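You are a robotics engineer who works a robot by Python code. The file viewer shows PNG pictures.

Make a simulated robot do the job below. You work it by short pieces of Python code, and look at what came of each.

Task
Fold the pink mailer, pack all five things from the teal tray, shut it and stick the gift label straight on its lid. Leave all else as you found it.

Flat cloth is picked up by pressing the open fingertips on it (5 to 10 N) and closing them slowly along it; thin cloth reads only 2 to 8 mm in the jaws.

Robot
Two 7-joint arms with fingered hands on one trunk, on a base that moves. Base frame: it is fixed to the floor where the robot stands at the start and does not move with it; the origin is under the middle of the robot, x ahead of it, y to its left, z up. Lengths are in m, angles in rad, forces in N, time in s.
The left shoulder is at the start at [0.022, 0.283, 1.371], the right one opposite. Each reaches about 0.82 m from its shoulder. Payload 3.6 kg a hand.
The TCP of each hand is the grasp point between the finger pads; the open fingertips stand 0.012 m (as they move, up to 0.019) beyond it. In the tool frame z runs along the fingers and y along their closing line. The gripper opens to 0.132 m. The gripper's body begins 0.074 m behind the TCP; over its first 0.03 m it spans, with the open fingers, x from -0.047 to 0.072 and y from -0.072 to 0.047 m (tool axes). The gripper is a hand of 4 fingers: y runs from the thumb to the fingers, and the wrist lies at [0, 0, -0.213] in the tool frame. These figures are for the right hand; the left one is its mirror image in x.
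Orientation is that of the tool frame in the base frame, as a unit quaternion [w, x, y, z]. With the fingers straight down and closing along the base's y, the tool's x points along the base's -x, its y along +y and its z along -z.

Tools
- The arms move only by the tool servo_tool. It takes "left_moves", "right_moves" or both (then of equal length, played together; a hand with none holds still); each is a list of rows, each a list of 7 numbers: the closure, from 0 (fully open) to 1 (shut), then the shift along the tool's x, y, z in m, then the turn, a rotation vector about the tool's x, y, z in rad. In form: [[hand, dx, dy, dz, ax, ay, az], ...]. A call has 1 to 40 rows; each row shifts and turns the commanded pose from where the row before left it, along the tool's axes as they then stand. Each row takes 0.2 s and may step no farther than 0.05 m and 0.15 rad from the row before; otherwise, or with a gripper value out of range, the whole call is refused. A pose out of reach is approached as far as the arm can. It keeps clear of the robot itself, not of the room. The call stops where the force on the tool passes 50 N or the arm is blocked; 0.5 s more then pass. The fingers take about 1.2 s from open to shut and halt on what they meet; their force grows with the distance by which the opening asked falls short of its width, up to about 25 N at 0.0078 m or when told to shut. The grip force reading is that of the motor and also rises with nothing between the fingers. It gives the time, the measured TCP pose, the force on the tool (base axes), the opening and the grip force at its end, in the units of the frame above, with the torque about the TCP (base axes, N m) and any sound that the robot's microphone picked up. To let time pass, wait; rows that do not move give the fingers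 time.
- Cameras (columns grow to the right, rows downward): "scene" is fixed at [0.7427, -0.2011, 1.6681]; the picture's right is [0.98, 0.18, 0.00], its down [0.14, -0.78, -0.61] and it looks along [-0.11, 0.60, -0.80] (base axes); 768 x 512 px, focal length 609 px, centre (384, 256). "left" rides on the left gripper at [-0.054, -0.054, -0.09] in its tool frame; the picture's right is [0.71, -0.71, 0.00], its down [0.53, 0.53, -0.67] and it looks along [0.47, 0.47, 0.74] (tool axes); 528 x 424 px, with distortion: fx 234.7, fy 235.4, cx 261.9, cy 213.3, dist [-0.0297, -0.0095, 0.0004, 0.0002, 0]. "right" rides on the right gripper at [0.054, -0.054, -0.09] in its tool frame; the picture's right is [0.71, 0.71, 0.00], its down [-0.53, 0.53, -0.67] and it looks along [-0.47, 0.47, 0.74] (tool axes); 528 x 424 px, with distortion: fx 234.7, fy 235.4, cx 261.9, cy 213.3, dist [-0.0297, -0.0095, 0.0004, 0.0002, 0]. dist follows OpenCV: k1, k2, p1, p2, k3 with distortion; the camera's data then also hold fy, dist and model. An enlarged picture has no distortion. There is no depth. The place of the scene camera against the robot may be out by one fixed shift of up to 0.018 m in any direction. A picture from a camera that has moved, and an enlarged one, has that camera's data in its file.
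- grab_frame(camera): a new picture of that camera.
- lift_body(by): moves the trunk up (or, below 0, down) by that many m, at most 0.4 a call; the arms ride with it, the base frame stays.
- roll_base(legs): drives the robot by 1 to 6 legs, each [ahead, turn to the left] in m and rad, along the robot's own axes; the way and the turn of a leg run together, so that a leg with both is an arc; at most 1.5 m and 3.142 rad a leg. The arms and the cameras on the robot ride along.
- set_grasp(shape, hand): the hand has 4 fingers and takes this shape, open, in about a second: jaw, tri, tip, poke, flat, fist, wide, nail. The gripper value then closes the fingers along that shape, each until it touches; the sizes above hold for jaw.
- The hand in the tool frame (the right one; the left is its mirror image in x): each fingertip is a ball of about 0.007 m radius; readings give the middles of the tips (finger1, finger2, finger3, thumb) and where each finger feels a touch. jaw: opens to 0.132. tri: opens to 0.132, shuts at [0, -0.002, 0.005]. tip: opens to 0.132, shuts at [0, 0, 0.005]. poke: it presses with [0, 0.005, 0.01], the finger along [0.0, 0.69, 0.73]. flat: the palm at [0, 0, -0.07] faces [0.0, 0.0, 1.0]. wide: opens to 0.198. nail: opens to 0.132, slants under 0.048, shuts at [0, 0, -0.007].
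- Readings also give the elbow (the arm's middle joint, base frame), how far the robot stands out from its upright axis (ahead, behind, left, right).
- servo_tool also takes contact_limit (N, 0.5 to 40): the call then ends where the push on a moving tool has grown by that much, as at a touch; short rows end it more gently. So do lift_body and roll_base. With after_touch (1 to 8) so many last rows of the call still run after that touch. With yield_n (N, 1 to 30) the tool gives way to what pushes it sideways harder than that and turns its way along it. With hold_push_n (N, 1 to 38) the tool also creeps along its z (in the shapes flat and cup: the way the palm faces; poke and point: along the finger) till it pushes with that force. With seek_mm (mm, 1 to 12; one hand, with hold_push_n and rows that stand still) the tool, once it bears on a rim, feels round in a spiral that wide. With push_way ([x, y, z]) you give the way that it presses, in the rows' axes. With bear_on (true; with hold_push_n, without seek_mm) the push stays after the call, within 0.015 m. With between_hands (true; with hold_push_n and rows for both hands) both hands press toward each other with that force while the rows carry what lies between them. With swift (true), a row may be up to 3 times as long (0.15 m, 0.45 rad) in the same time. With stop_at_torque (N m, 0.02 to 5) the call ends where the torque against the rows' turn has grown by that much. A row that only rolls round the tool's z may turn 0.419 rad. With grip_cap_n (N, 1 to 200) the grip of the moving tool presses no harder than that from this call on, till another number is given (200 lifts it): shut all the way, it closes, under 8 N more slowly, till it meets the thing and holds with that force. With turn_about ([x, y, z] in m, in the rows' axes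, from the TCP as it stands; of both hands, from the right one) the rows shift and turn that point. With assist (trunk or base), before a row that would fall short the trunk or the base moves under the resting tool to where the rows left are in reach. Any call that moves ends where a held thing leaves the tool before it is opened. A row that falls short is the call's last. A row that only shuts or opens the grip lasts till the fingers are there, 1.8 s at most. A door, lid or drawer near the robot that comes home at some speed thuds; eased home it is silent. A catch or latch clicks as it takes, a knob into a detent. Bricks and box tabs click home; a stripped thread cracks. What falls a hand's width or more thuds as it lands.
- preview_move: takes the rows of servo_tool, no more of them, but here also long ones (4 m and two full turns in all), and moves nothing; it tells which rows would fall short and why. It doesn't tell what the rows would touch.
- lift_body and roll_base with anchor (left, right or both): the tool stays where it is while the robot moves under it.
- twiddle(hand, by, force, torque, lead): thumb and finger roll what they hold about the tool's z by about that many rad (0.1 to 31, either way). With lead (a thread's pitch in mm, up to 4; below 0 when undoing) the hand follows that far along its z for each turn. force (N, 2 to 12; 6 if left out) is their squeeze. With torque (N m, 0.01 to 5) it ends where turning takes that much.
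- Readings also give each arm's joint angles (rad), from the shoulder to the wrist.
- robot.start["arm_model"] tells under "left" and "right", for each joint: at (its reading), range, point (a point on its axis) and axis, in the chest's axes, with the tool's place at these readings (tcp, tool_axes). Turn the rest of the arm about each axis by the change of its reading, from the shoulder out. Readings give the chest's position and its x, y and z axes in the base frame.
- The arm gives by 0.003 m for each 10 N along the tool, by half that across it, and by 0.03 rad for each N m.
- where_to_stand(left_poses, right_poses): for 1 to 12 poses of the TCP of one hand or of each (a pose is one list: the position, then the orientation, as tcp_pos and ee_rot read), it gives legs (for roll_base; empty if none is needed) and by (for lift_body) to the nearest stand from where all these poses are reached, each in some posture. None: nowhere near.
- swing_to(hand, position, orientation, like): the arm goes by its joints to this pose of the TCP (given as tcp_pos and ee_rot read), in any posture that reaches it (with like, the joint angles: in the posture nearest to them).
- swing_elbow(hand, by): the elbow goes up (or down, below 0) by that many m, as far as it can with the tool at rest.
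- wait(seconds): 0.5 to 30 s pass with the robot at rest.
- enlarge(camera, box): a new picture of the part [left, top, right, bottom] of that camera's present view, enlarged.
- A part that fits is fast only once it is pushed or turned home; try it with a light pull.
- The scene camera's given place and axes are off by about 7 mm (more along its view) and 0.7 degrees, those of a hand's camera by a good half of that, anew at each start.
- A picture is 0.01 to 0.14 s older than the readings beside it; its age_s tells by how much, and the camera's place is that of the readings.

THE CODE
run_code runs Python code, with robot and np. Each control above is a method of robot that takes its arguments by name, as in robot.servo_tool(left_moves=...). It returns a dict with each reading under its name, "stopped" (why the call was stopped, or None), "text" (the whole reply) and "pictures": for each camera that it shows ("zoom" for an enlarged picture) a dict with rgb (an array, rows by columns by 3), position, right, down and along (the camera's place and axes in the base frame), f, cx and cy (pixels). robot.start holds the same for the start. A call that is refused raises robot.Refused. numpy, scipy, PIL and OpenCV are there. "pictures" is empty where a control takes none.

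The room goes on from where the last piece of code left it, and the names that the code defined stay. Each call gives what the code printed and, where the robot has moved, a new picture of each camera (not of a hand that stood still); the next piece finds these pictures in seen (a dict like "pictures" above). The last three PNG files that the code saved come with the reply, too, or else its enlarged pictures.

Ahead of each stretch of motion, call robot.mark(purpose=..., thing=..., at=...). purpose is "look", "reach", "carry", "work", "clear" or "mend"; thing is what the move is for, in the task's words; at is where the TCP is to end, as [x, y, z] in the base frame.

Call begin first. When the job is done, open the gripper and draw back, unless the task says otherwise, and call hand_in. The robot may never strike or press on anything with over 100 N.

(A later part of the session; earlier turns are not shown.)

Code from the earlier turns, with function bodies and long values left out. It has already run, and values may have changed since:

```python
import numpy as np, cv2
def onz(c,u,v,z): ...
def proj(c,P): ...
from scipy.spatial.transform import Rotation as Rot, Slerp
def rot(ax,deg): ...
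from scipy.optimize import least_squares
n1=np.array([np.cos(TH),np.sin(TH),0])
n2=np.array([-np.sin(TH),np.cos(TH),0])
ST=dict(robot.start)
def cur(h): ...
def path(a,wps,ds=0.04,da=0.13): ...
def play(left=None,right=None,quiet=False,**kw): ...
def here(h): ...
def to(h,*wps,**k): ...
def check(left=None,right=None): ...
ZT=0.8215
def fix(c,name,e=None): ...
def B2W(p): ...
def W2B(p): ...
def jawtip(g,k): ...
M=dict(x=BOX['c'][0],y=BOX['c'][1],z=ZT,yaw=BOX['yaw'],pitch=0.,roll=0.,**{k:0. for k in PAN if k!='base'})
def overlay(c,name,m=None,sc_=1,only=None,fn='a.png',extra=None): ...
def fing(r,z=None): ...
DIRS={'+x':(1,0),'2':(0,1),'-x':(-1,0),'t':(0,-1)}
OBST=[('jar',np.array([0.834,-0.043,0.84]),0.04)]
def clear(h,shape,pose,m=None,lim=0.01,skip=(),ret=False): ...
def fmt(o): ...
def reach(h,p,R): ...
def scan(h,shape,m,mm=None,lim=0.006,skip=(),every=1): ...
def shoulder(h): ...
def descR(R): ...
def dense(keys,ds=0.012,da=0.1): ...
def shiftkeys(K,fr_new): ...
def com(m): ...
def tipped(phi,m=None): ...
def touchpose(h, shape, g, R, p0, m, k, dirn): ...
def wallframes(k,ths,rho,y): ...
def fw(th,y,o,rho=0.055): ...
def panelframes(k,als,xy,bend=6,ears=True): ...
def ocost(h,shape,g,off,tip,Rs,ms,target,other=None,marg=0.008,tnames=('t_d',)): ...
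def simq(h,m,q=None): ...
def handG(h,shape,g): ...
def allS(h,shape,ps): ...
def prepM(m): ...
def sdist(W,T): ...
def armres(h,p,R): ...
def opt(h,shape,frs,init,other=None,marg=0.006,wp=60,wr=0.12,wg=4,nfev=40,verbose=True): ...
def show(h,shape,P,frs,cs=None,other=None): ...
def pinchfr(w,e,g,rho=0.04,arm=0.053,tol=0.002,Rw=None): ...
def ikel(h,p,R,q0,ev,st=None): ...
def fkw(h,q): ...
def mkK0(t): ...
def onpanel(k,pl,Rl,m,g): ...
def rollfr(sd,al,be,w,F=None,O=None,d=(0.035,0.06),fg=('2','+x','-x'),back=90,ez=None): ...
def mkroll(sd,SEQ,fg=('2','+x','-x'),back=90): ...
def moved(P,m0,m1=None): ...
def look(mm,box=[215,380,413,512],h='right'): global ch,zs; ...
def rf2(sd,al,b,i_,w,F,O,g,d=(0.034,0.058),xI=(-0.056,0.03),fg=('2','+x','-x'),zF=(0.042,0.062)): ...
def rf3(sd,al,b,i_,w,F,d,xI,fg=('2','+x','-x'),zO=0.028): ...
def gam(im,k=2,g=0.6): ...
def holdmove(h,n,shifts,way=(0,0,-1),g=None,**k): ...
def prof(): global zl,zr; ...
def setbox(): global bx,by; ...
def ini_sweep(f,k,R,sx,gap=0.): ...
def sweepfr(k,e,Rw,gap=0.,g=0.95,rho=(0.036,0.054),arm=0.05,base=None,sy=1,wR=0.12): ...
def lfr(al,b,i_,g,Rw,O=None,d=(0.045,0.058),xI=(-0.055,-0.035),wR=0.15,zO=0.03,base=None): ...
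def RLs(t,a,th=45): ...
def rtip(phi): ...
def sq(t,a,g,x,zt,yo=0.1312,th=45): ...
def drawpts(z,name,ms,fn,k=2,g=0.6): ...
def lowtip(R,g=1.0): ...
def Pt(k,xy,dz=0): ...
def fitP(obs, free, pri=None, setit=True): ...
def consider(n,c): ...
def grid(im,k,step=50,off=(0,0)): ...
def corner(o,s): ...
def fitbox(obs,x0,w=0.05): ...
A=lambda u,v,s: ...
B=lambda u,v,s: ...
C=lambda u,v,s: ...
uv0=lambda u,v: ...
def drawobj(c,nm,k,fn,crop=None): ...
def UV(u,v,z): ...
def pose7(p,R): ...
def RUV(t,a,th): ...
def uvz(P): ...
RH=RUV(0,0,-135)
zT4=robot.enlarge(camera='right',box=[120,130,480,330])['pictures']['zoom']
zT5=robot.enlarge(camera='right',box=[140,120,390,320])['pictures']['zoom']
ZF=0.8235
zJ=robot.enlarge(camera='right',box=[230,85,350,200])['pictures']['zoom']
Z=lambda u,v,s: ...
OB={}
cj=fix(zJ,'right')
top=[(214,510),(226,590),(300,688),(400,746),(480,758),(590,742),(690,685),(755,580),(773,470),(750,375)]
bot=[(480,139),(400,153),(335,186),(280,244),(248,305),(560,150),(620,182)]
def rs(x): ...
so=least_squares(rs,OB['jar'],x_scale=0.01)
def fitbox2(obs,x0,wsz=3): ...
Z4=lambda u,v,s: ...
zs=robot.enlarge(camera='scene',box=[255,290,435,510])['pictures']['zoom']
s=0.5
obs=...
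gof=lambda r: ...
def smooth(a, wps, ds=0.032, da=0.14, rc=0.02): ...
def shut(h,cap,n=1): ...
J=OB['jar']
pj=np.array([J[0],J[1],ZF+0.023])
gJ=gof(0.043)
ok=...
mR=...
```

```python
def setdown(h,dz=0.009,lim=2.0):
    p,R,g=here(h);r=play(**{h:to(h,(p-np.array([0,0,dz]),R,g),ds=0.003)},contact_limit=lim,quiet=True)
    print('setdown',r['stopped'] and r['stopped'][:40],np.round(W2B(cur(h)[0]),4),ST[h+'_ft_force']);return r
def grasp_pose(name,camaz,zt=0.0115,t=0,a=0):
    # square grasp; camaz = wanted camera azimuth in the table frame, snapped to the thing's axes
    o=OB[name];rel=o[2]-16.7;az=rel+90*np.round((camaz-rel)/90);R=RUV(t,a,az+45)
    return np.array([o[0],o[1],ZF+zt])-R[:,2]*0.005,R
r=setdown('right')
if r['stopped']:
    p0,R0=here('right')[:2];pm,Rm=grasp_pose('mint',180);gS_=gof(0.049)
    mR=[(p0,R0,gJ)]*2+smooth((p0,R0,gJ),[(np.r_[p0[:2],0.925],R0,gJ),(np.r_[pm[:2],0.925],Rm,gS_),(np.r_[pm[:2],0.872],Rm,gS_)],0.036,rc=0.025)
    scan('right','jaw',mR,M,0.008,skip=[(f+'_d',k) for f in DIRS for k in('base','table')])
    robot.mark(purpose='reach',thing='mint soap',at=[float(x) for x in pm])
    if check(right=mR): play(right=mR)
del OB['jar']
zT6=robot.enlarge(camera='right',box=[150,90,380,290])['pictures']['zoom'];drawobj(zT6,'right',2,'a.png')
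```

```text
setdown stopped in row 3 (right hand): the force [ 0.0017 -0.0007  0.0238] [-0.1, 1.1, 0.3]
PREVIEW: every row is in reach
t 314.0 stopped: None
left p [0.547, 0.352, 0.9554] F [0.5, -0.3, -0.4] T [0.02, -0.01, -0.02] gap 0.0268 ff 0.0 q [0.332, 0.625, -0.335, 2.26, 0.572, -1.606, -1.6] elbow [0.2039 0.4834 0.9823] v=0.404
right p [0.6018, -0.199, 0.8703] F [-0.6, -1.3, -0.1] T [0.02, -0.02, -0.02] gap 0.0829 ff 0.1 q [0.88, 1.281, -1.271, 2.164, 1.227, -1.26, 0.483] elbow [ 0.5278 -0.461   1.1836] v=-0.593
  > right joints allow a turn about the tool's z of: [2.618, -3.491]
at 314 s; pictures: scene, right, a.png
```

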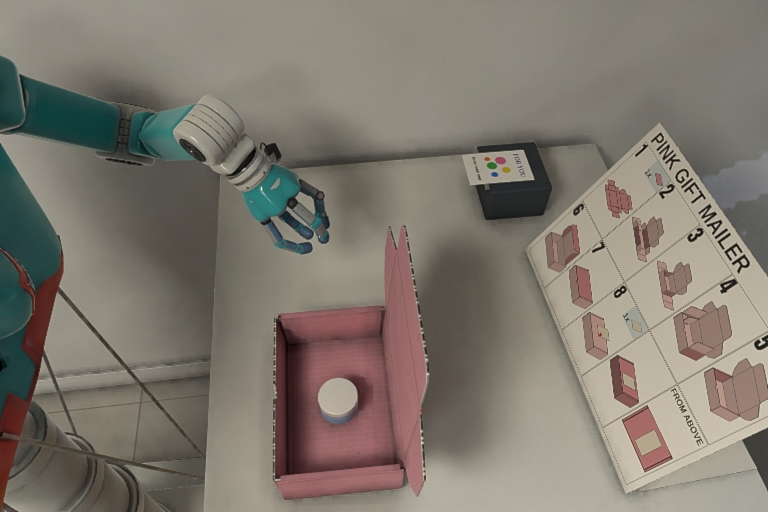

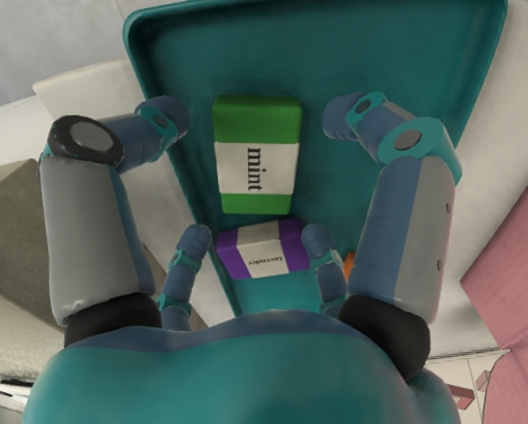

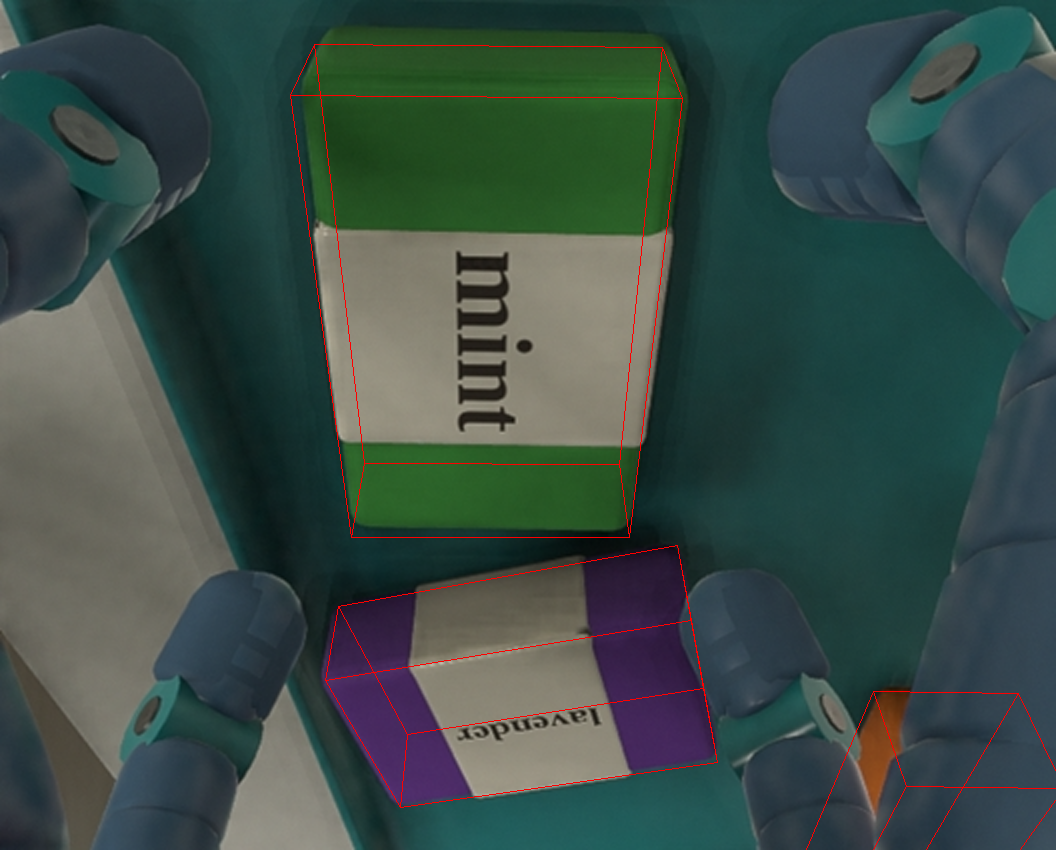

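```python
c6=fix(zT6,'right');print('rim',uvz(onz(c6,110/2,260/2,0.835)),uvz(onz(c6,240/2,570/2,0.835)),uvz(onz(c6,355/2,840/2,0.835)))
Z6=lambda u,v,s:(zT6,'right',u/2-0.25,v/2-0.25,s)
OB['mint']=fitbox2([Z6(324,26,(-1,-1,0)),Z6(668,33,(-1,1,0)),Z6(298,90,(-1,-1,1)),Z6(690,95,(-1,1,1)),Z6(352,529,(1,-1,1)),Z6(630,534,(1,1,1))],list(OB['mint'][:3])+[0.069,0.045,0.02],0.4)
JB=B2W([0.0017,-0.0007,0])
def jarclear(ps):
    W,Rr,N=allS('right','jaw',ps);dr=np.maximum(np.linalg.norm(W[:,:2]-JB[:2],axis=1)-0.028,0);dz=np.maximum(W[:,2]-(ZT+0.039),0);return round(float((np.hypot(dr,dz)-Rr).min()),4)
def pick(name,pm,Rm,g,cap,lo,hi):
    mR=smooth(here('right'),[(pm+[0,0,0.022],Rm,g),(pm,Rm,g)],0.018,rc=0.006)
    robot.mark(purpose='reach',thing=name,at=[float(x) for x in pm])
    if not check(right=mR): return False
    play(right=mR,quiet=True);print('at',np.round(cur('right')[0]-pm,4),ST['right_ft_force'],ST['stopped'])
    if ST['stopped'] or np.linalg.norm(ST['right_ft_force'])>3: return False
    shut('right',cap);return lo<ST['right_finger_gap']<hi
def carry(name,pb,RB,gopen,zc=0.935,via=()):
    p0,R0=here('right')[:2]
    mR=smooth(here('right'),[(np.r_[p0[:2],zc],R0,1.0)]+list(via)+[(np.r_[pb[:2],zc],RB,1.0),(pb,RB,1.0)],0.032,rc=0.028)
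    bad=[fmt(o) for o in (clear('right','jaw',(p,R,gopen),M,0.004,skip=[(f+'_d',k) for f in DIRS for k in('base','table')]) for p,R,g in mR) if o]
    print('tight:',bad,'jar',jarclear((pb,RB,gopen)))
    robot.mark(purpose='carry',thing=name,at=[float(x) for x in pb])
    if not bad and check(right=mR): play(right=mR);return not ST['stopped']
pm,Rm=grasp_pose('mint',180)
if pick('mint soap',pm,Rm,gof(0.048),8,0.05,0.085):
    carry('mint soap',B2W([0.002,0.058,0.0165+0.005]),RLs(3,90,-135),gof(0.046))
look(M,[255,290,435,510],'right')
```

```text
rim [ 0.5015 -0.4149  0.835 ] [ 0.5623 -0.4175  0.835 ] [ 0.6552 -0.421   0.835 ]
[ 0.6002 -0.1997  6.7636  0.0683  0.0446  0.0214] u0.5175 v-0.3638 rel yaw -9.9 [-0.   0.4 -0.1  0.4 -0.  -0.7  0.  -0.3 -0.   0.2  0.1 -0.1]
PREVIEW: every row is in reach
at [-0.0008  0.0004 -0.0013] [0.0, 0.0, -0.1] None
shut gap 0.0624 ff 7.9 touch [[0.0346, -0.003, 0.0051], [-0.0023, 0.0352, 0.0053], [-0.0347, 0.003, 0.0052], [0.0028, -0.0354, 0.005]] tips [[0.0378, 0.0002, 0.0049], [-0.0004, 0.0392, 0.0052], [-0.0383, 0.0008, 0.0057], [0.0004, -0.0382, 0.0052]] None
tight: [] jar 0.0056
PREVIEW: every row is in reach
t 320.8 stopped: None
left p [0.5473, 0.3523, 0.9552] F [0.5, 0.1, -0.1] T [0.02, 0.02, 0.01] gap 0.0268 ff 0.1 q [0.335, 0.625, -0.335, 2.262, 0.574, -1.609, -1.6] elbow [0.2003 0.4842 0.9823] v=0.406
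right p [0.6062, 0.2043, 0.8433] F [-0.2, -0.1, -1.7] T [0.0, 0.0, -0.02] gap 0.0628 ff 7.8 q [1.299, 0.012, -1.349, 0.925, 1.311, -1.316, 0.382] elbow [ 0.5493 -0.082   1.1249] v=-0.236
  > right_touch: [[0.035, -0.0034, 0.0051], [-0.0031, 0.0354, 0.0052], [-0.0356, 0.0031, 0.0049], [0.0026, -0.0352, 0.0049]]
  > right joints allow a turn about the tool's z of: [2.618, -3.316]
at 321 s; pictures: scene, right, a.png, b.png
```

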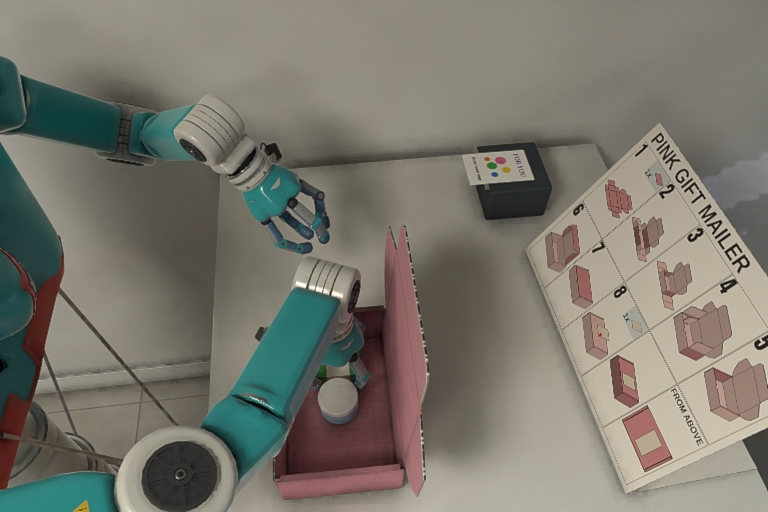

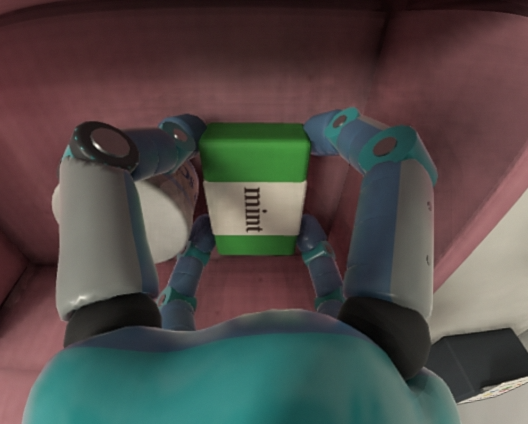

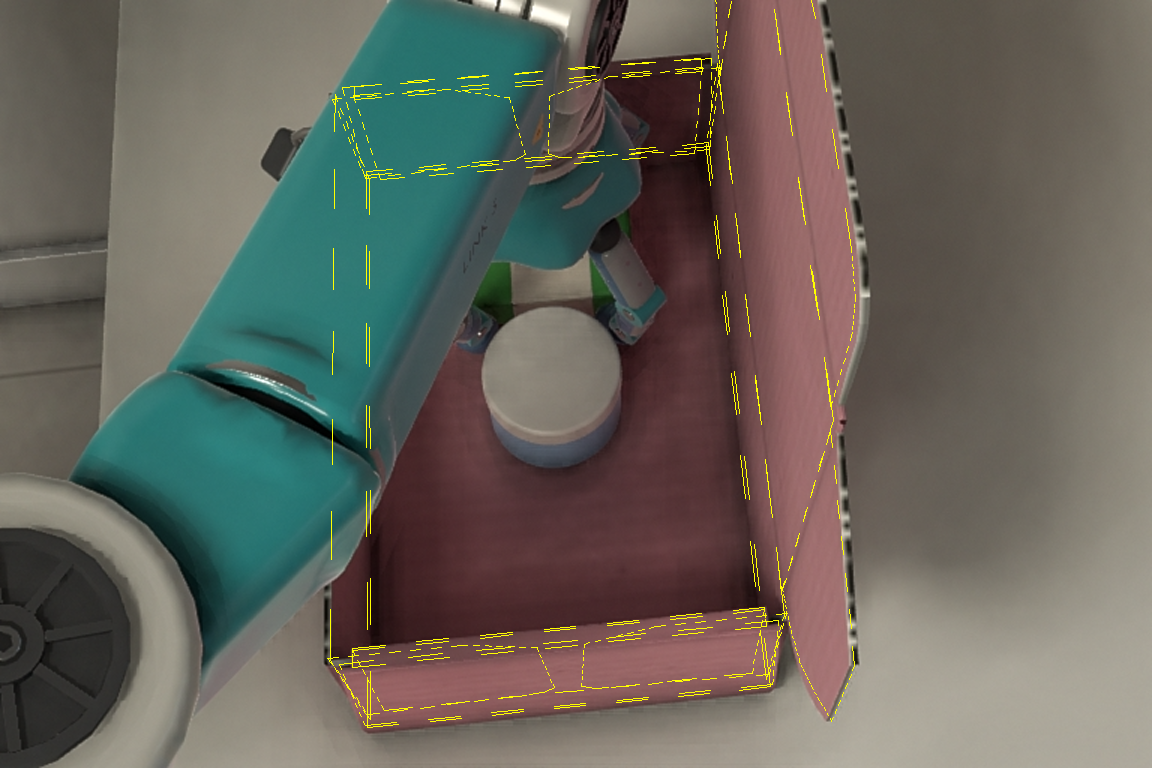

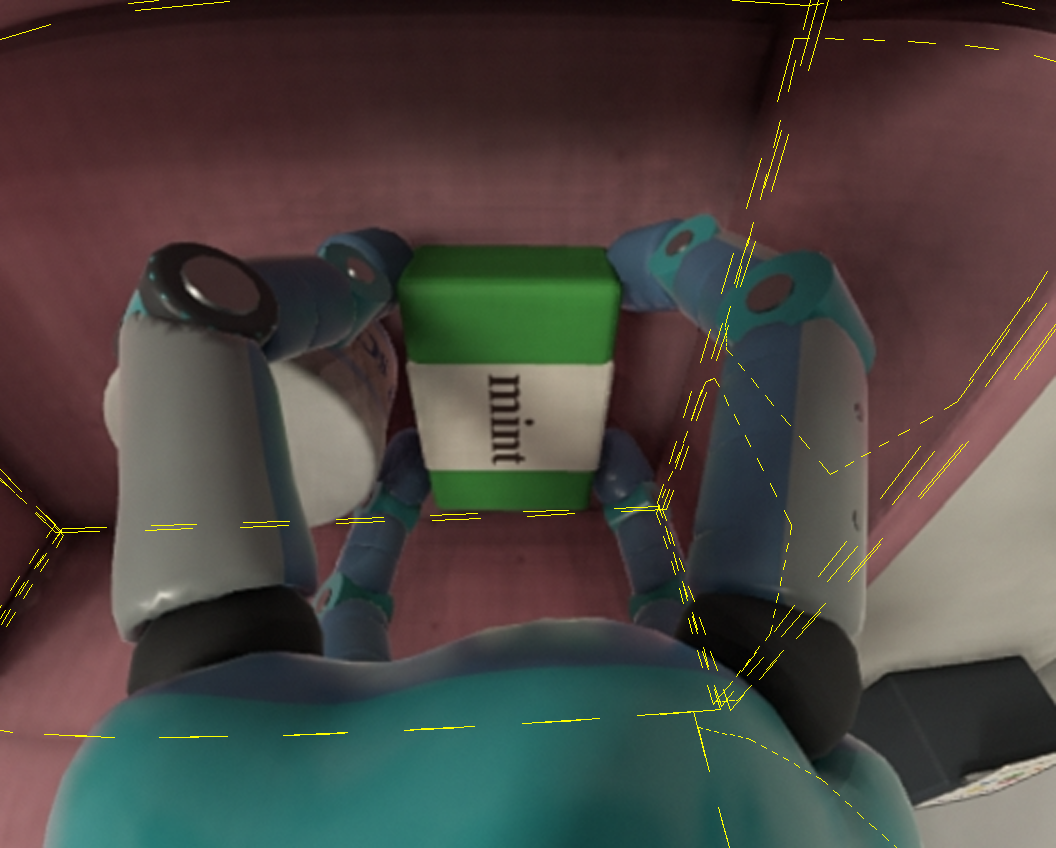

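```python
def leave(name,pm,Rm,gopen,gnext,zh=0.872,via=(),zc=0.925):
    p0,R0=here('right')[:2]
    mR=[(p0,R0,gopen)]*2+smooth((p0,R0,gopen),[(np.r_[p0[:2],zc],R0,gopen)]+list(via)+[(np.r_[pm[:2],zc],Rm,gnext),(np.r_[pm[:2],zh],Rm,gnext)],0.036,rc=0.025)
    bad=[fmt(o) for o in (clear('right','jaw',ps,M,0.004,skip=[(f+'_d',k) for f in DIRS for k in('base','table')]) for ps in mR) if o];print('tight:',bad)
    robot.mark(purpose='reach',thing=name,at=[float(x) for x in pm])
    if not bad and check(right=mR): play(right=mR);return True
r=setdown('right')
del OB['mint']
if r['stopped']:
    pm,Rm=grasp_pose('lav',180);leave('lavender soap',pm,Rm,gof(0.046),gof(0.048))
zT7=robot.enlarge(camera='right',box=[150,100,380,330])['pictures']['zoom'];drawobj(zT7,'right',2,'a.png')
```

```text
setdown stopped in row 3 (right hand): the force [0.0008 0.0583 0.016 ] [-0.8, -0.2, 1.3]
tight: []
PREVIEW: every row is in reach
t 326.9 stopped: None
left p [0.5455, 0.3521, 0.9547] F [1.3, -0.4, 0.0] T [0.0, 0.02, 0.01] gap 0.0268 ff 0.0 q [0.332, 0.625, -0.337, 2.26, 0.571, -1.604, -1.6] elbow [0.2002 0.4789 0.9812] v=0.401
right p [0.6858, -0.1827, 0.871] F [-0.7, -0.3, -0.5] T [-0.01, 0.01, -0.01] gap 0.0809 ff 0.0 q [0.972, 1.148, -1.251, 1.829, 1.34, -1.281, 0.028] elbow [ 0.5553 -0.4283  1.1748] v=-0.570
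  > right joints allow a turn about the tool's z of: [2.967, -2.967]
at 327 s; pictures: scene, right, a.png
```

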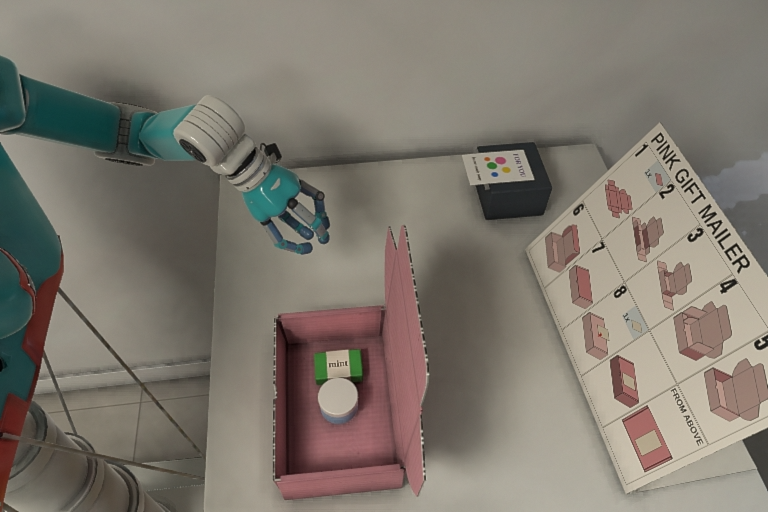

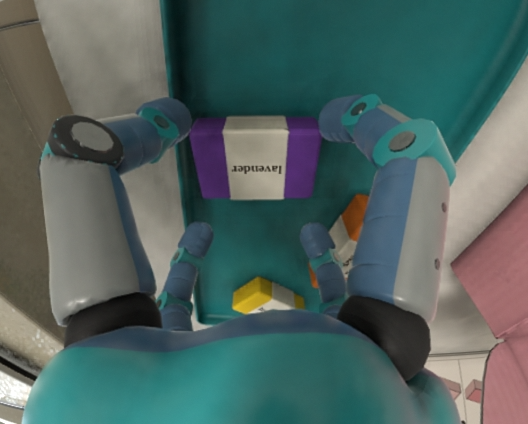

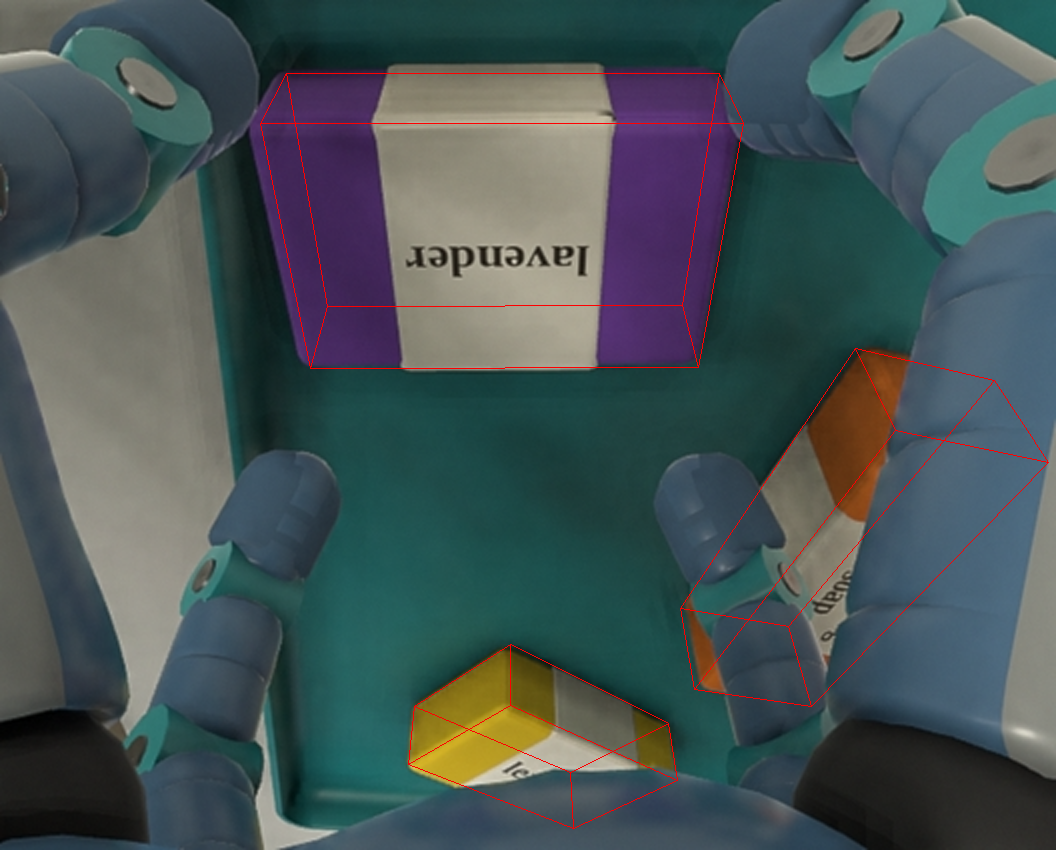

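```python
OB['lav'][:2]+=(-n2*0.001)[:2]
pm,Rm=grasp_pose('lav',180)
pl_,Rl_=grasp_pose('lemon',143,zt=0.0122,t=6,a=0)
print('lemon',np.linalg.norm(pl_-0.213*Rl_[:,2]-shoulder('right')),reach('right',pl_,Rl_))
if pick('lavender soap',pm,Rm,gof(0.048),8,0.05,0.085):
    if carry('lavender soap',B2W([0.002,-0.058,0.0165+0.003]),RLs(0,0,135),gof(0.046)):
        r=setdown('right');del OB['lav']
        if r['stopped']:
            leave('lemon soap',pl_,Rl_,gof(0.046),gof(0.048),via=[(UV(0.66,-0.27,0.925),RUV(3,0,160),gof(0.048))])
zT8=robot.enlarge(camera='right',box=[150,90,380,290])['pictures']['zoom'];drawobj(zT8,'right',2,'a.png')
```

```text
lemon 0.5773614437797142 q[ 1.11  0.63 -1.2   0.88  1.33 -1.22  0.31] e0.0000 elbow z1.132 v-0.436
PREVIEW: every row is in reach
at [0.0015 0.001  0.0005] [-0.4, 1.5, -0.4] None
shut gap 0.0645 ff 7.5 touch [[0.035, 0.0044, 0.0056], [0.0037, 0.035, 0.0048], [-0.0363, -0.0045, 0.0049], [-0.0044, -0.0341, 0.005]] tips [[0.0388, 0.0001, 0.0048], [0.0, 0.0386, 0.0049], [-0.0387, 0.0001, 0.0046], [0.0, -0.038, 0.0056]] None
tight: [] jar 0.0046
PREVIEW: every row is in reach
t 333.2 stopped: None
left p [0.5456, 0.3522, 0.9546] F [0.3, -0.2, -0.4] T [0.01, -0.04, 0.02] gap 0.0268 ff 0.0 q [0.33, 0.625, -0.337, 2.258, 0.571, -1.602, -1.602] elbow [0.2022 0.4798 0.9835] v=0.401
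right p [0.6429, 0.0906, 0.8385] F [0.3, 0.7, -0.5] T [0.02, -0.03, 0.01] gap 0.0624 ff 7.9 q [1.143, 0.344, -1.276, 1.323, 1.189, -1.428, 1.976] elbow [ 0.5852 -0.1881  1.1066] v=-0.348
  > right_touch: [[0.0346, 0.0039, 0.0049], [0.0037, 0.035, 0.0046], [-0.0359, -0.0042, 0.0046], [-0.0026, -0.0334, 0.0051]]
  > right joints allow a turn about the tool's z of: [1.047, -5.061]
setdown stopped in row 3 (right hand): the force [ 0.0023 -0.058   0.0161] [0.4, 0.9, -0.5]
tight: ['+x_d/jar:-5', '+x_d/jar:-15 +x_m/jar:3']
at 334 s; pictures: scene, right, a.png
```

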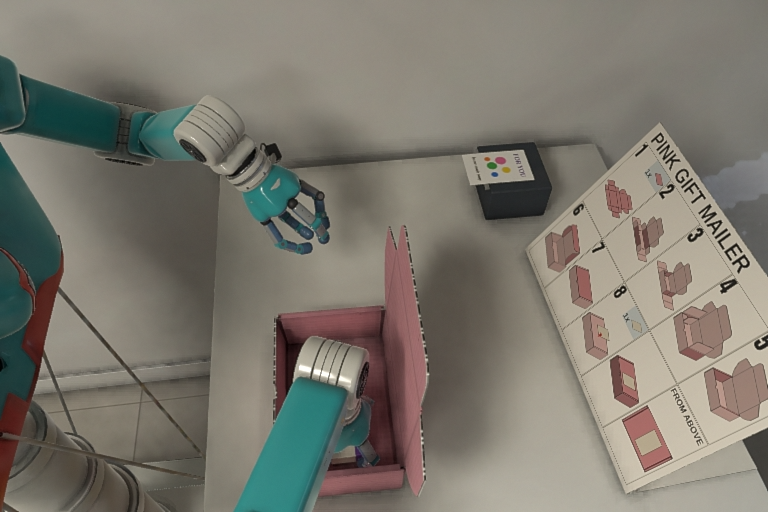

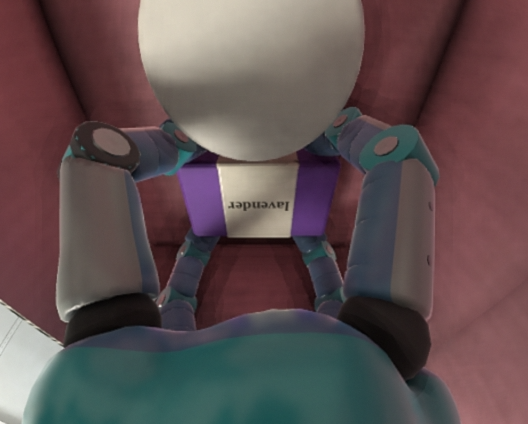

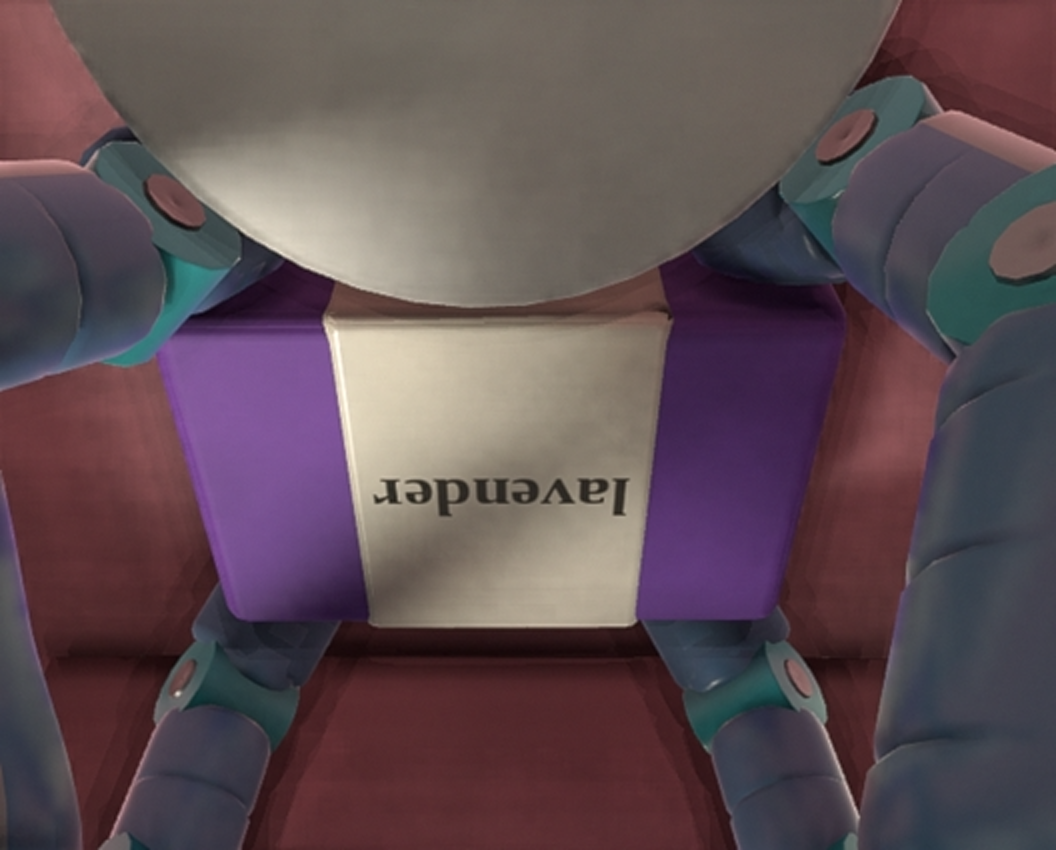

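```python
print(OBST);OBST[:]=[o for o in OBST if o[0]!='jar']
leave('lemon soap',pl_,Rl_,gof(0.046),gof(0.048),via=[(UV(0.66,-0.27,0.925),RUV(3,0,160),gof(0.048))])
zT8=robot.enlarge(camera='right',box=[150,90,380,290])['pictures']['zoom'];drawobj(zT8,'right',2,'a.png')
```

```text
[('jar', array([ 0.834, -0.043,  0.84 ]), 0.04)]
tight: []
PREVIEW: every row is in reach
t 338.6 stopped: None
left p [0.5456, 0.3531, 0.9536] F [0.4, -0.4, -0.8] T [-0.05, -0.04, 0.02] gap 0.0268 ff 0.2 q [0.33, 0.625, -0.337, 2.26, 0.571, -1.602, -1.602] elbow [0.2029 0.4785 0.9817] v=0.400
right p [0.8492, -0.106, 0.8728] F [-0.6, -0.3, -0.6] T [-0.01, -0.02, -0.01] gap 0.0807 ff 0.0 q [1.162, 0.695, -1.208, 0.97, 1.36, -1.267, 0.349] elbow [ 0.6056 -0.289   1.1529] v=-0.451
  > right joints allow a turn about the tool's z of: [2.618, -3.316]
at 339 s; pictures: scene, right, a.png
```

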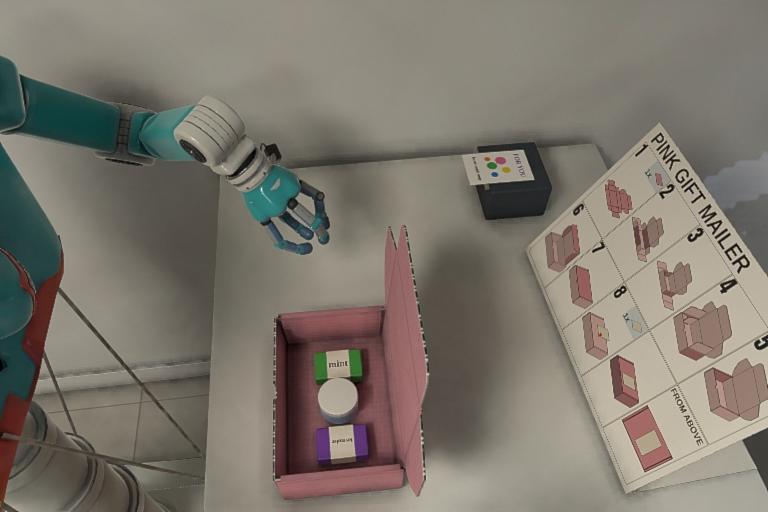

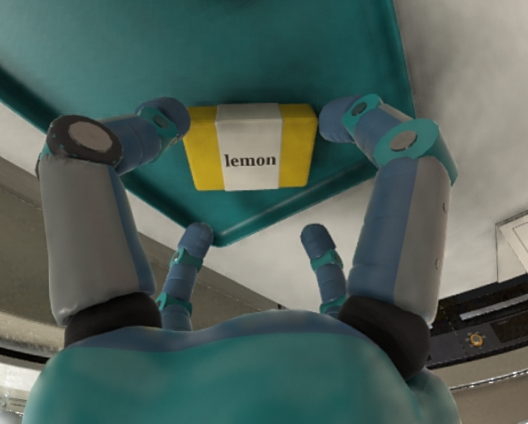

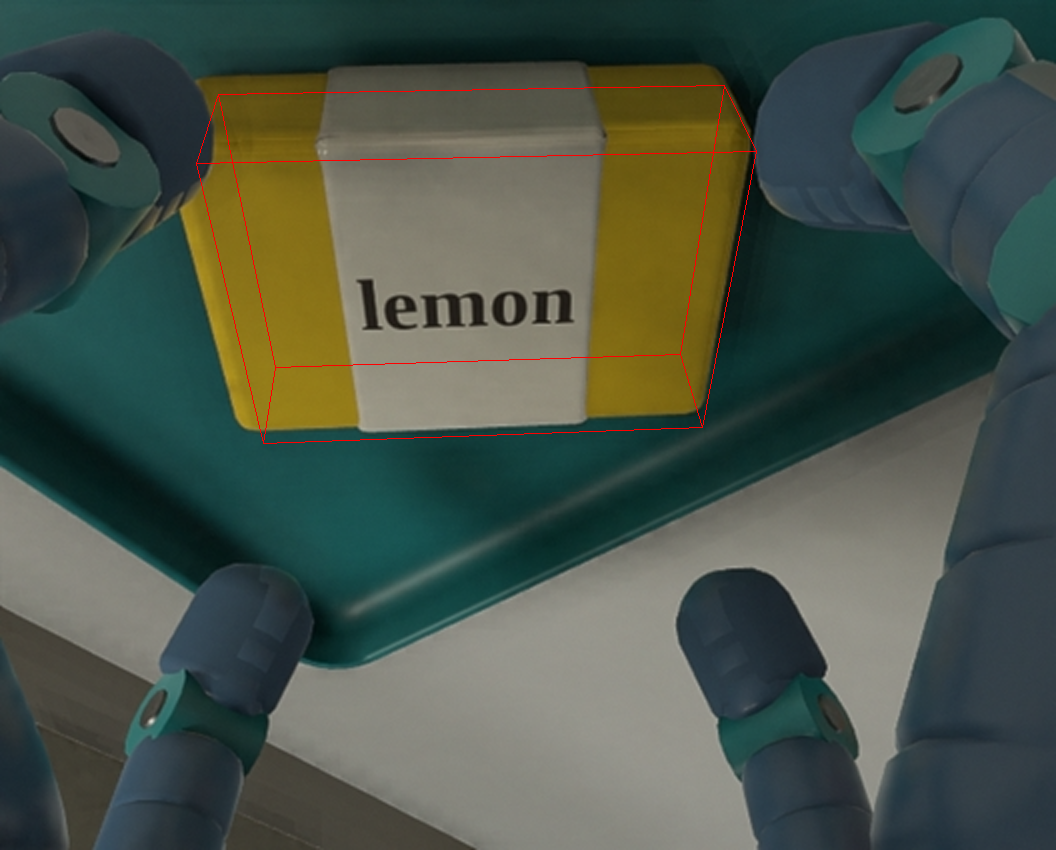

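```python
Z8=lambda u,v,s:(zT8,'right',u/2-0.25,v/2-0.25,s)
OB['lemon']=fitbox2([Z8(716,62,(-1,1,0)),Z8(196,76,(-1,-1,0)),Z8(753,132,(-1,1,1)),Z8(701,415,(1,1,1)),Z8(238,433,(1,-1,1))],list(OB['lemon'][:3])+[0.0446,0.0683,0.0214],0.4)
c8=fix(zT8,'right');print('far rim',[uvz(onz(c8,u/2,v/2,0.835)) for u,v in((400,636),(690,500),(990,362))])
pl_,Rl_=grasp_pose('lemon',143,zt=0.0125,t=6,a=0)
for g in(gof(0.048),gof(0.046)):
    print([uvz(pl_+Rl_@jawtip(g,k)) for k in DIRS])
print([uvz(corner(OB['orange'],s)) for s in((1,1,1),(1,-1,1),(-1,1,1),(-1,-1,1))])
```

```text
[  0.8441  -0.1055 -19.5089   0.044    0.0692   0.0211] u0.7782 v-0.3436 rel yaw -36.2 [ 0.1 -0.  -0.3 -0.3 -0.1  0.3 -0.1 -0.1  0.5  0. ]
far rim [array([ 0.839 , -0.4085,  0.835 ]), array([ 0.8421, -0.3423,  0.835 ]), array([ 0.8453, -0.2889,  0.835 ])]
[array([ 0.7709, -0.2962,  0.8352]), array([ 0.8254, -0.3363,  0.841 ]), array([ 0.7855, -0.391 ,  0.8368]), array([ 0.731 , -0.3509,  0.831 ])]
[array([ 0.7712, -0.2981,  0.8353]), array([ 0.8234, -0.3366,  0.8408]), array([ 0.7852, -0.3891,  0.8367]), array([ 0.733 , -0.3506,  0.8312])]
[array([ 0.7283, -0.2809,  0.848 ]), array([ 0.7226, -0.3132,  0.848 ]), array([ 0.6371, -0.2649,  0.848 ]), array([ 0.6314, -0.2971,  0.848 ])]
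at 339 s; pictures: none, as the robot has not moved
```

```python
pl_,Rl_=grasp_pose('lemon',143,zt=0.0127,t=5,a=0)
Dz=rot('z',M['yaw']-90-OB['lemon'][2]);off=Dz@(pl_-np.array([OB['lemon'][0],OB['lemon'][1],ZF]))
pb=B2W([0.002,-0.058,0.0215+0.004])+off;RB=Dz@Rl_;print(descR(RB),np.round(W2B(pb),4))
po,Ro=grasp_pose('orange',180,zt=0.014)
if pick('lemon soap',pl_,Rl_,gof(0.047),8,0.05,0.085):
    if carry('lemon soap',pb,RB,gof(0.046),via=[(UV(0.66,-0.27,0.935),rot('z',-22)@Rl_,1.0)]):
        r=setdown('right');del OB['lemon']
        if r['stopped']:
            leave('orange modelling soap',po,Ro,gof(0.046),gof(0.041),zh=0.878,via=[(UV(0.655,-0.22,0.925),RUV(2,0,175),gof(0.043))])
zT9=robot.enlarge(camera='right',box=[150,60,380,290])['pictures']['zoom'];drawobj(zT9,'right',2,'a.png')
```

```text
(5, -54, 9) [ 0.0017 -0.0576  0.0432]
PREVIEW: every row is in reach
at [-0.0018  0.0006 -0.0006] [-0.8, -0.3, 0.3] None
shut gap 0.0628 ff 7.5 touch [[0.0348, 0.0027, 0.0045], [0.0029, 0.0348, 0.005], [-0.0349, -0.0021, 0.0051], [-0.0035, -0.0347, 0.0054]] tips [[0.0377, 0.0005, 0.0047], [0.0, 0.0381, 0.0045], [-0.0383, 0.0002, 0.0041], [0.0004, -0.038, 0.0054]] None
tight: [] jar 0.0046
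PREVIEW: every row is in reach
t 344.6 stopped: None
left p [0.5456, 0.3531, 0.9535] F [0.2, 0.0, -0.7] T [0.0, 0.0, 0.0] gap 0.0268 ff 0.0 q [0.328, 0.625, -0.339, 2.258, 0.569, -1.599, -1.602] elbow [0.2012 0.4777 0.9854] v=0.400
right p [0.6408, 0.0915, 0.8628] F [-0.1, 0.5, -1.8] T [0.03, 0.01, -0.03] gap 0.0625 ff 8.1 q [1.183, 0.339, -1.278, 1.382, 1.145, -1.51, 2.049] elbow [ 0.589  -0.1822  1.1166] v=-0.344
  > right_touch: [[0.0356, 0.003, 0.0052], [0.0027, 0.0344, 0.005], [-0.0345, -0.0024, 0.0049], [-0.0037, -0.035, 0.0046]]
  > right joints allow a turn about the tool's z of: [1.571, -5.061]
setdown stopped in row 3 (right hand): the force [ 0.0018 -0.0587  0.0387] [-0.4, 0.3, 0.4]
tight: []
PREVIEW: every row is in reach
t 350.1 stopped: None
left p [0.5456, 0.3532, 0.9535] F [-0.2, -0.4, 0.4] T [-0.01, 0.02, 0.0] gap 0.0268 ff 0.0 q [0.33, 0.625, -0.337, 2.26, 0.572, -1.604, -1.6] elbow [0.2043 0.4802 0.9836] v=0.401
right p [0.7338, -0.0807, 0.8807] F [-0.2, 0.4, 0.5] T [0.03, 0.0, 0.02] gap 0.0691 ff 0.0 q [1.134, 0.833, -1.269, 1.503, 1.368, -1.37, 0.281] elbow [ 0.6    -0.329   1.1593] v=-0.488
  > right joints allow a turn about the tool's z of: [2.793, -3.316]
at 350 s; pictures: scene, right, a.png
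```

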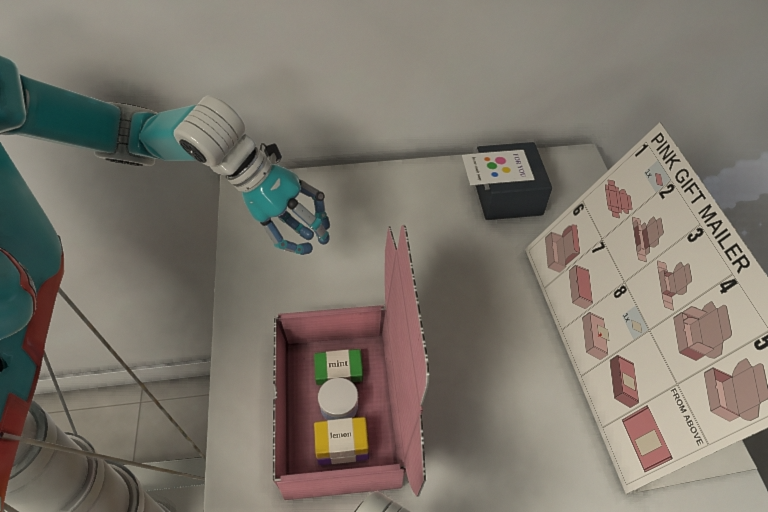

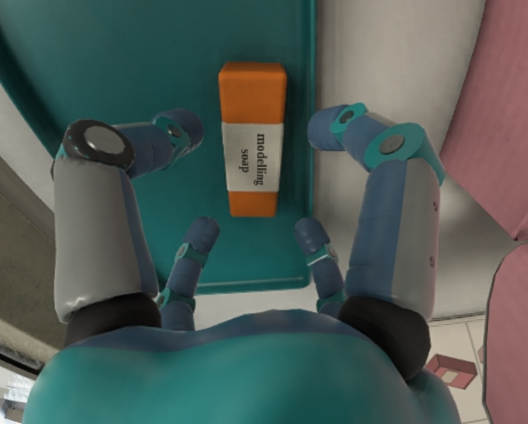

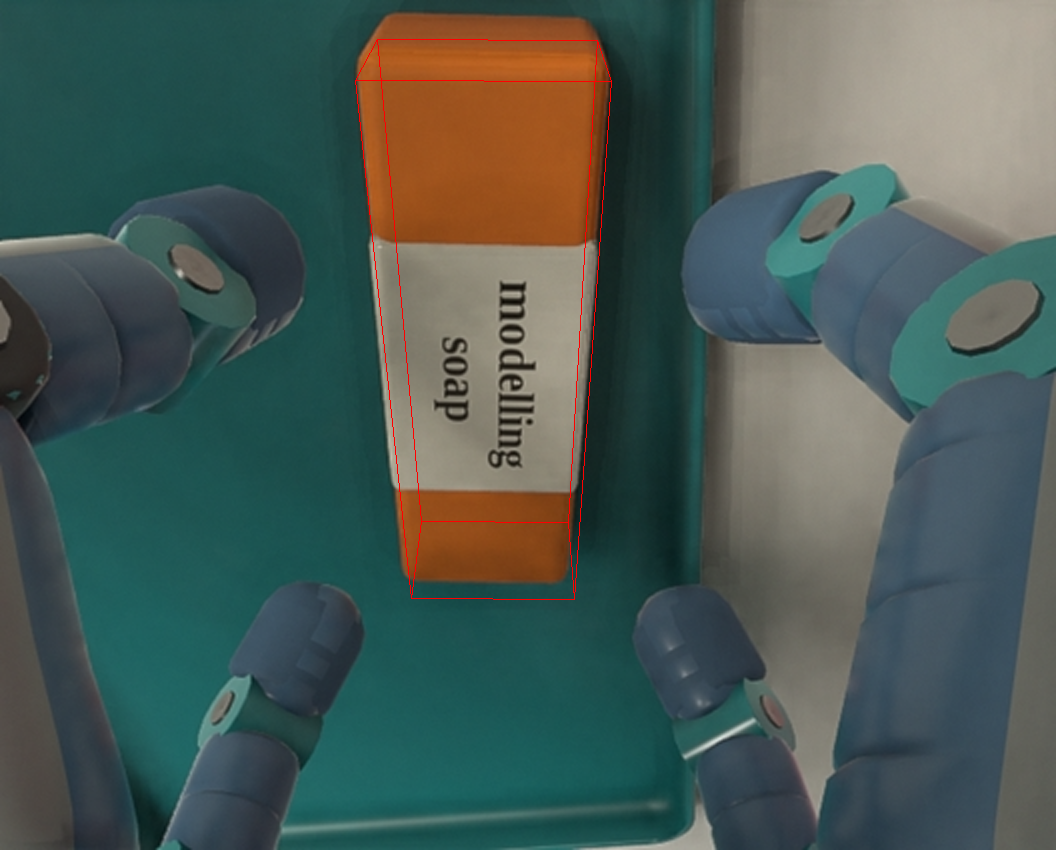

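```python
Z9=lambda u,v,s:(zT9,'right',u/2-0.25,v/2-0.25,s)
OB['orange']=fitbox2([Z9(383,11,(-1,-1,0)),Z9(594,17,(-1,1,0)),Z9(354,60,(-1,-1,1)),Z9(612,66,(-1,1,1)),Z9(404,582,(1,-1,1)),Z9(568,585,(1,1,1))],list(OB['orange'][:3])+[0.092,0.032,0.025],0.2)
c9=fix(zT9,'right');o=OB['orange'];Ro_=rot('z',o[2]);print('rim lateral',[np.round(Ro_.T@(onz(c9,u/2,v/2,0.835)-[o[0],o[1],0]),4) for u,v in((702,60),(693,450))])
po,Ro=grasp_pose('orange',180,zt=0.0145);gO=gof(0.0385)
print('tips lateral',np.round([Ro_.T@(po+Ro@jawtip(gO,k)-[o[0],o[1],0]) for k in DIRS],4))
lat=min((Ro_.T@(onz(c9,u/2,v/2,0.835)-[o[0],o[1],0]))[1] for u,v in((702,60),(693,450)))
if lat>0.0345 and pick('orange modelling soap',po,Ro,gO,3,0.035,0.065):
    carry('orange modelling soap',B2W([0.004,0.057,0.0215+0.0195+0.004]),RLs(2,90,-135),gof(0.038))
look(M,[255,290,435,510],'right')
```

```text
[ 0.729  -0.0825  5.8106  0.088   0.0313  0.0283] u0.6746 v-0.2885 rel yaw -10.9 [-0.2  0.4  0.2  0.2  0.1 -0.4 -0.1 -0.4  0.   0.2 -0.1  0. ]
rim lateral [array([-0.0412,  0.0301,  0.835 ]), array([0.024 , 0.0394, 0.835 ])]
tips lateral [[-0.0272  0.0272  0.838 ]
 [ 0.0272  0.0272  0.838 ]
 [ 0.0272 -0.0272  0.838 ]
 [-0.0272 -0.0272  0.838 ]]
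at 350 s; pictures: a.png, b.png
```

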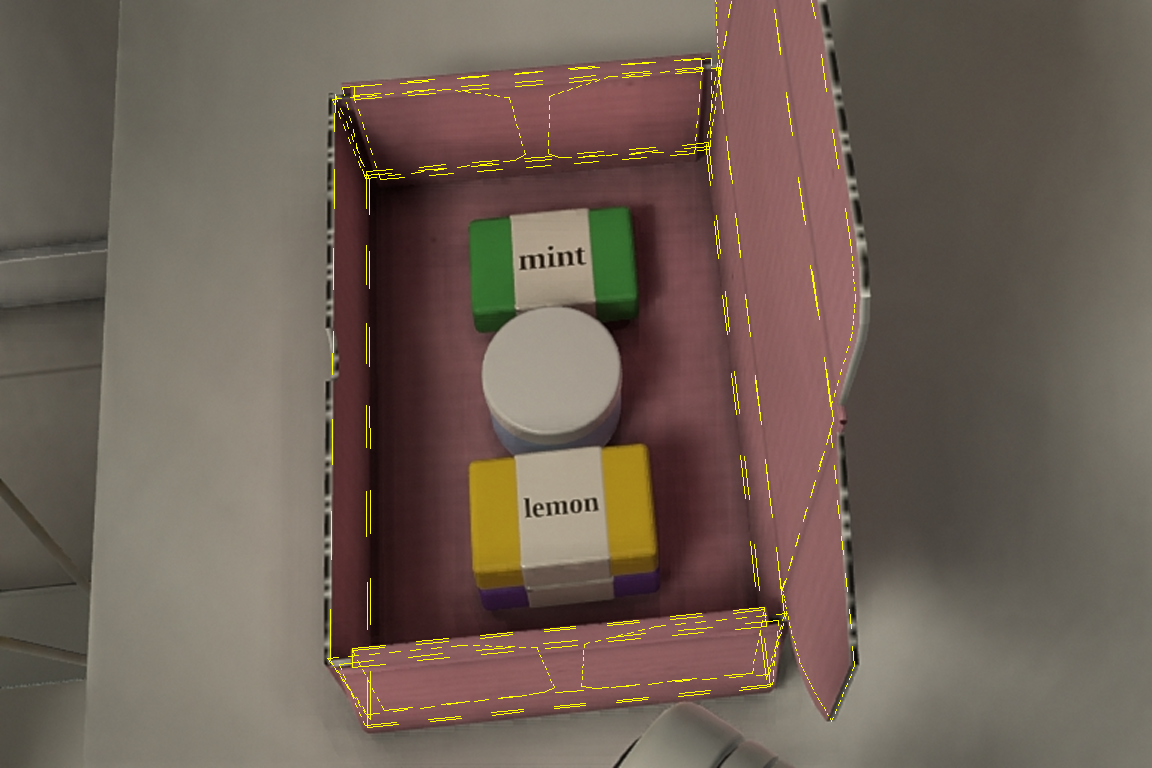

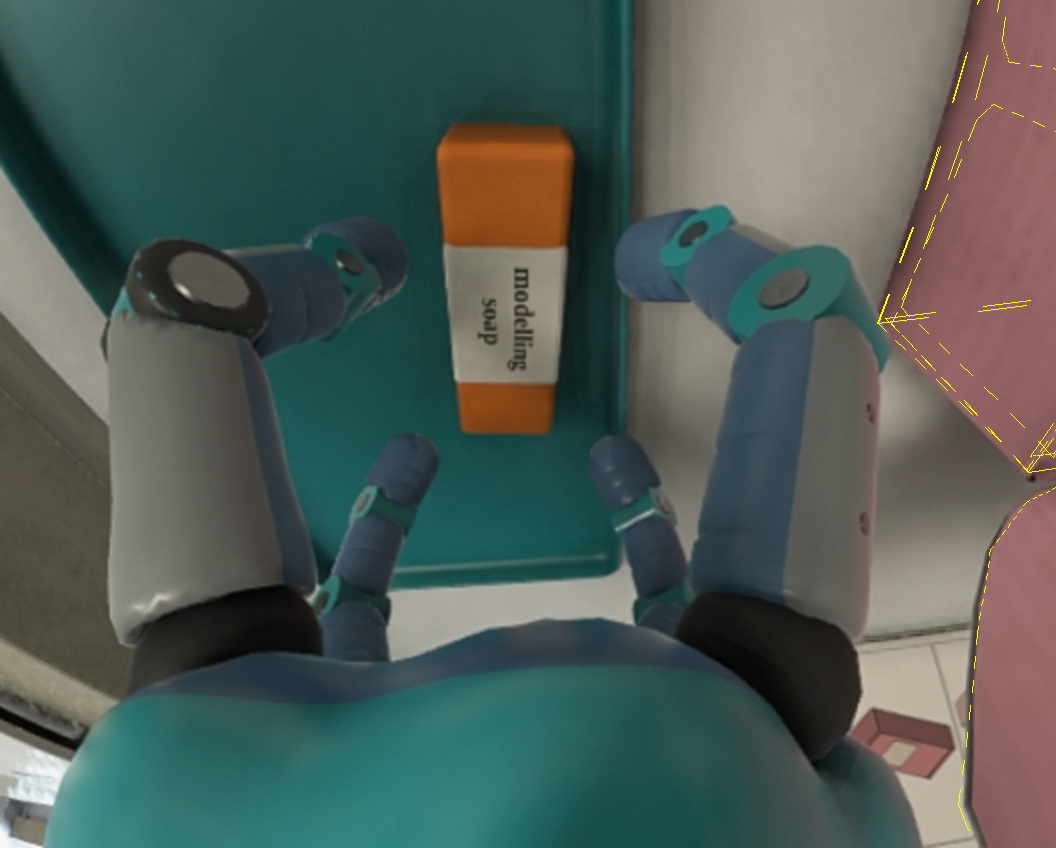

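```python
po,Ro=grasp_pose('orange',180,zt=0.019)
if pick('orange modelling soap',po,Ro,gO,3,0.035,0.065):
    carry('orange modelling soap',B2W([0.004,0.057,0.0215+0.024+0.004]),RLs(2,90,-135),gof(0.038),zc=0.94)
look(M,[255,290,435,510],'right')
```

```text
PREVIEW: every row is in reach
at [-0.0009  0.0003  0.0023] [0.1, -0.9, 1.5] None
shut gap 0.0472 ff 2.9 touch [[0.0263, -0.0042, 0.0061], [-0.0038, 0.0258, 0.0047], [-0.0267, 0.0041, 0.0055], [0.0043, -0.0274, 0.0052]] tips [[0.0305, -0.0003, 0.0057], [0.0001, 0.0299, 0.0052], [-0.0294, -0.0005, 0.0052], [0.0004, -0.0303, 0.0051]] None
tight: ['2_m/flR:2'] jar 0.0043
at 352 s; pictures: scene, right, a.png, b.png
```

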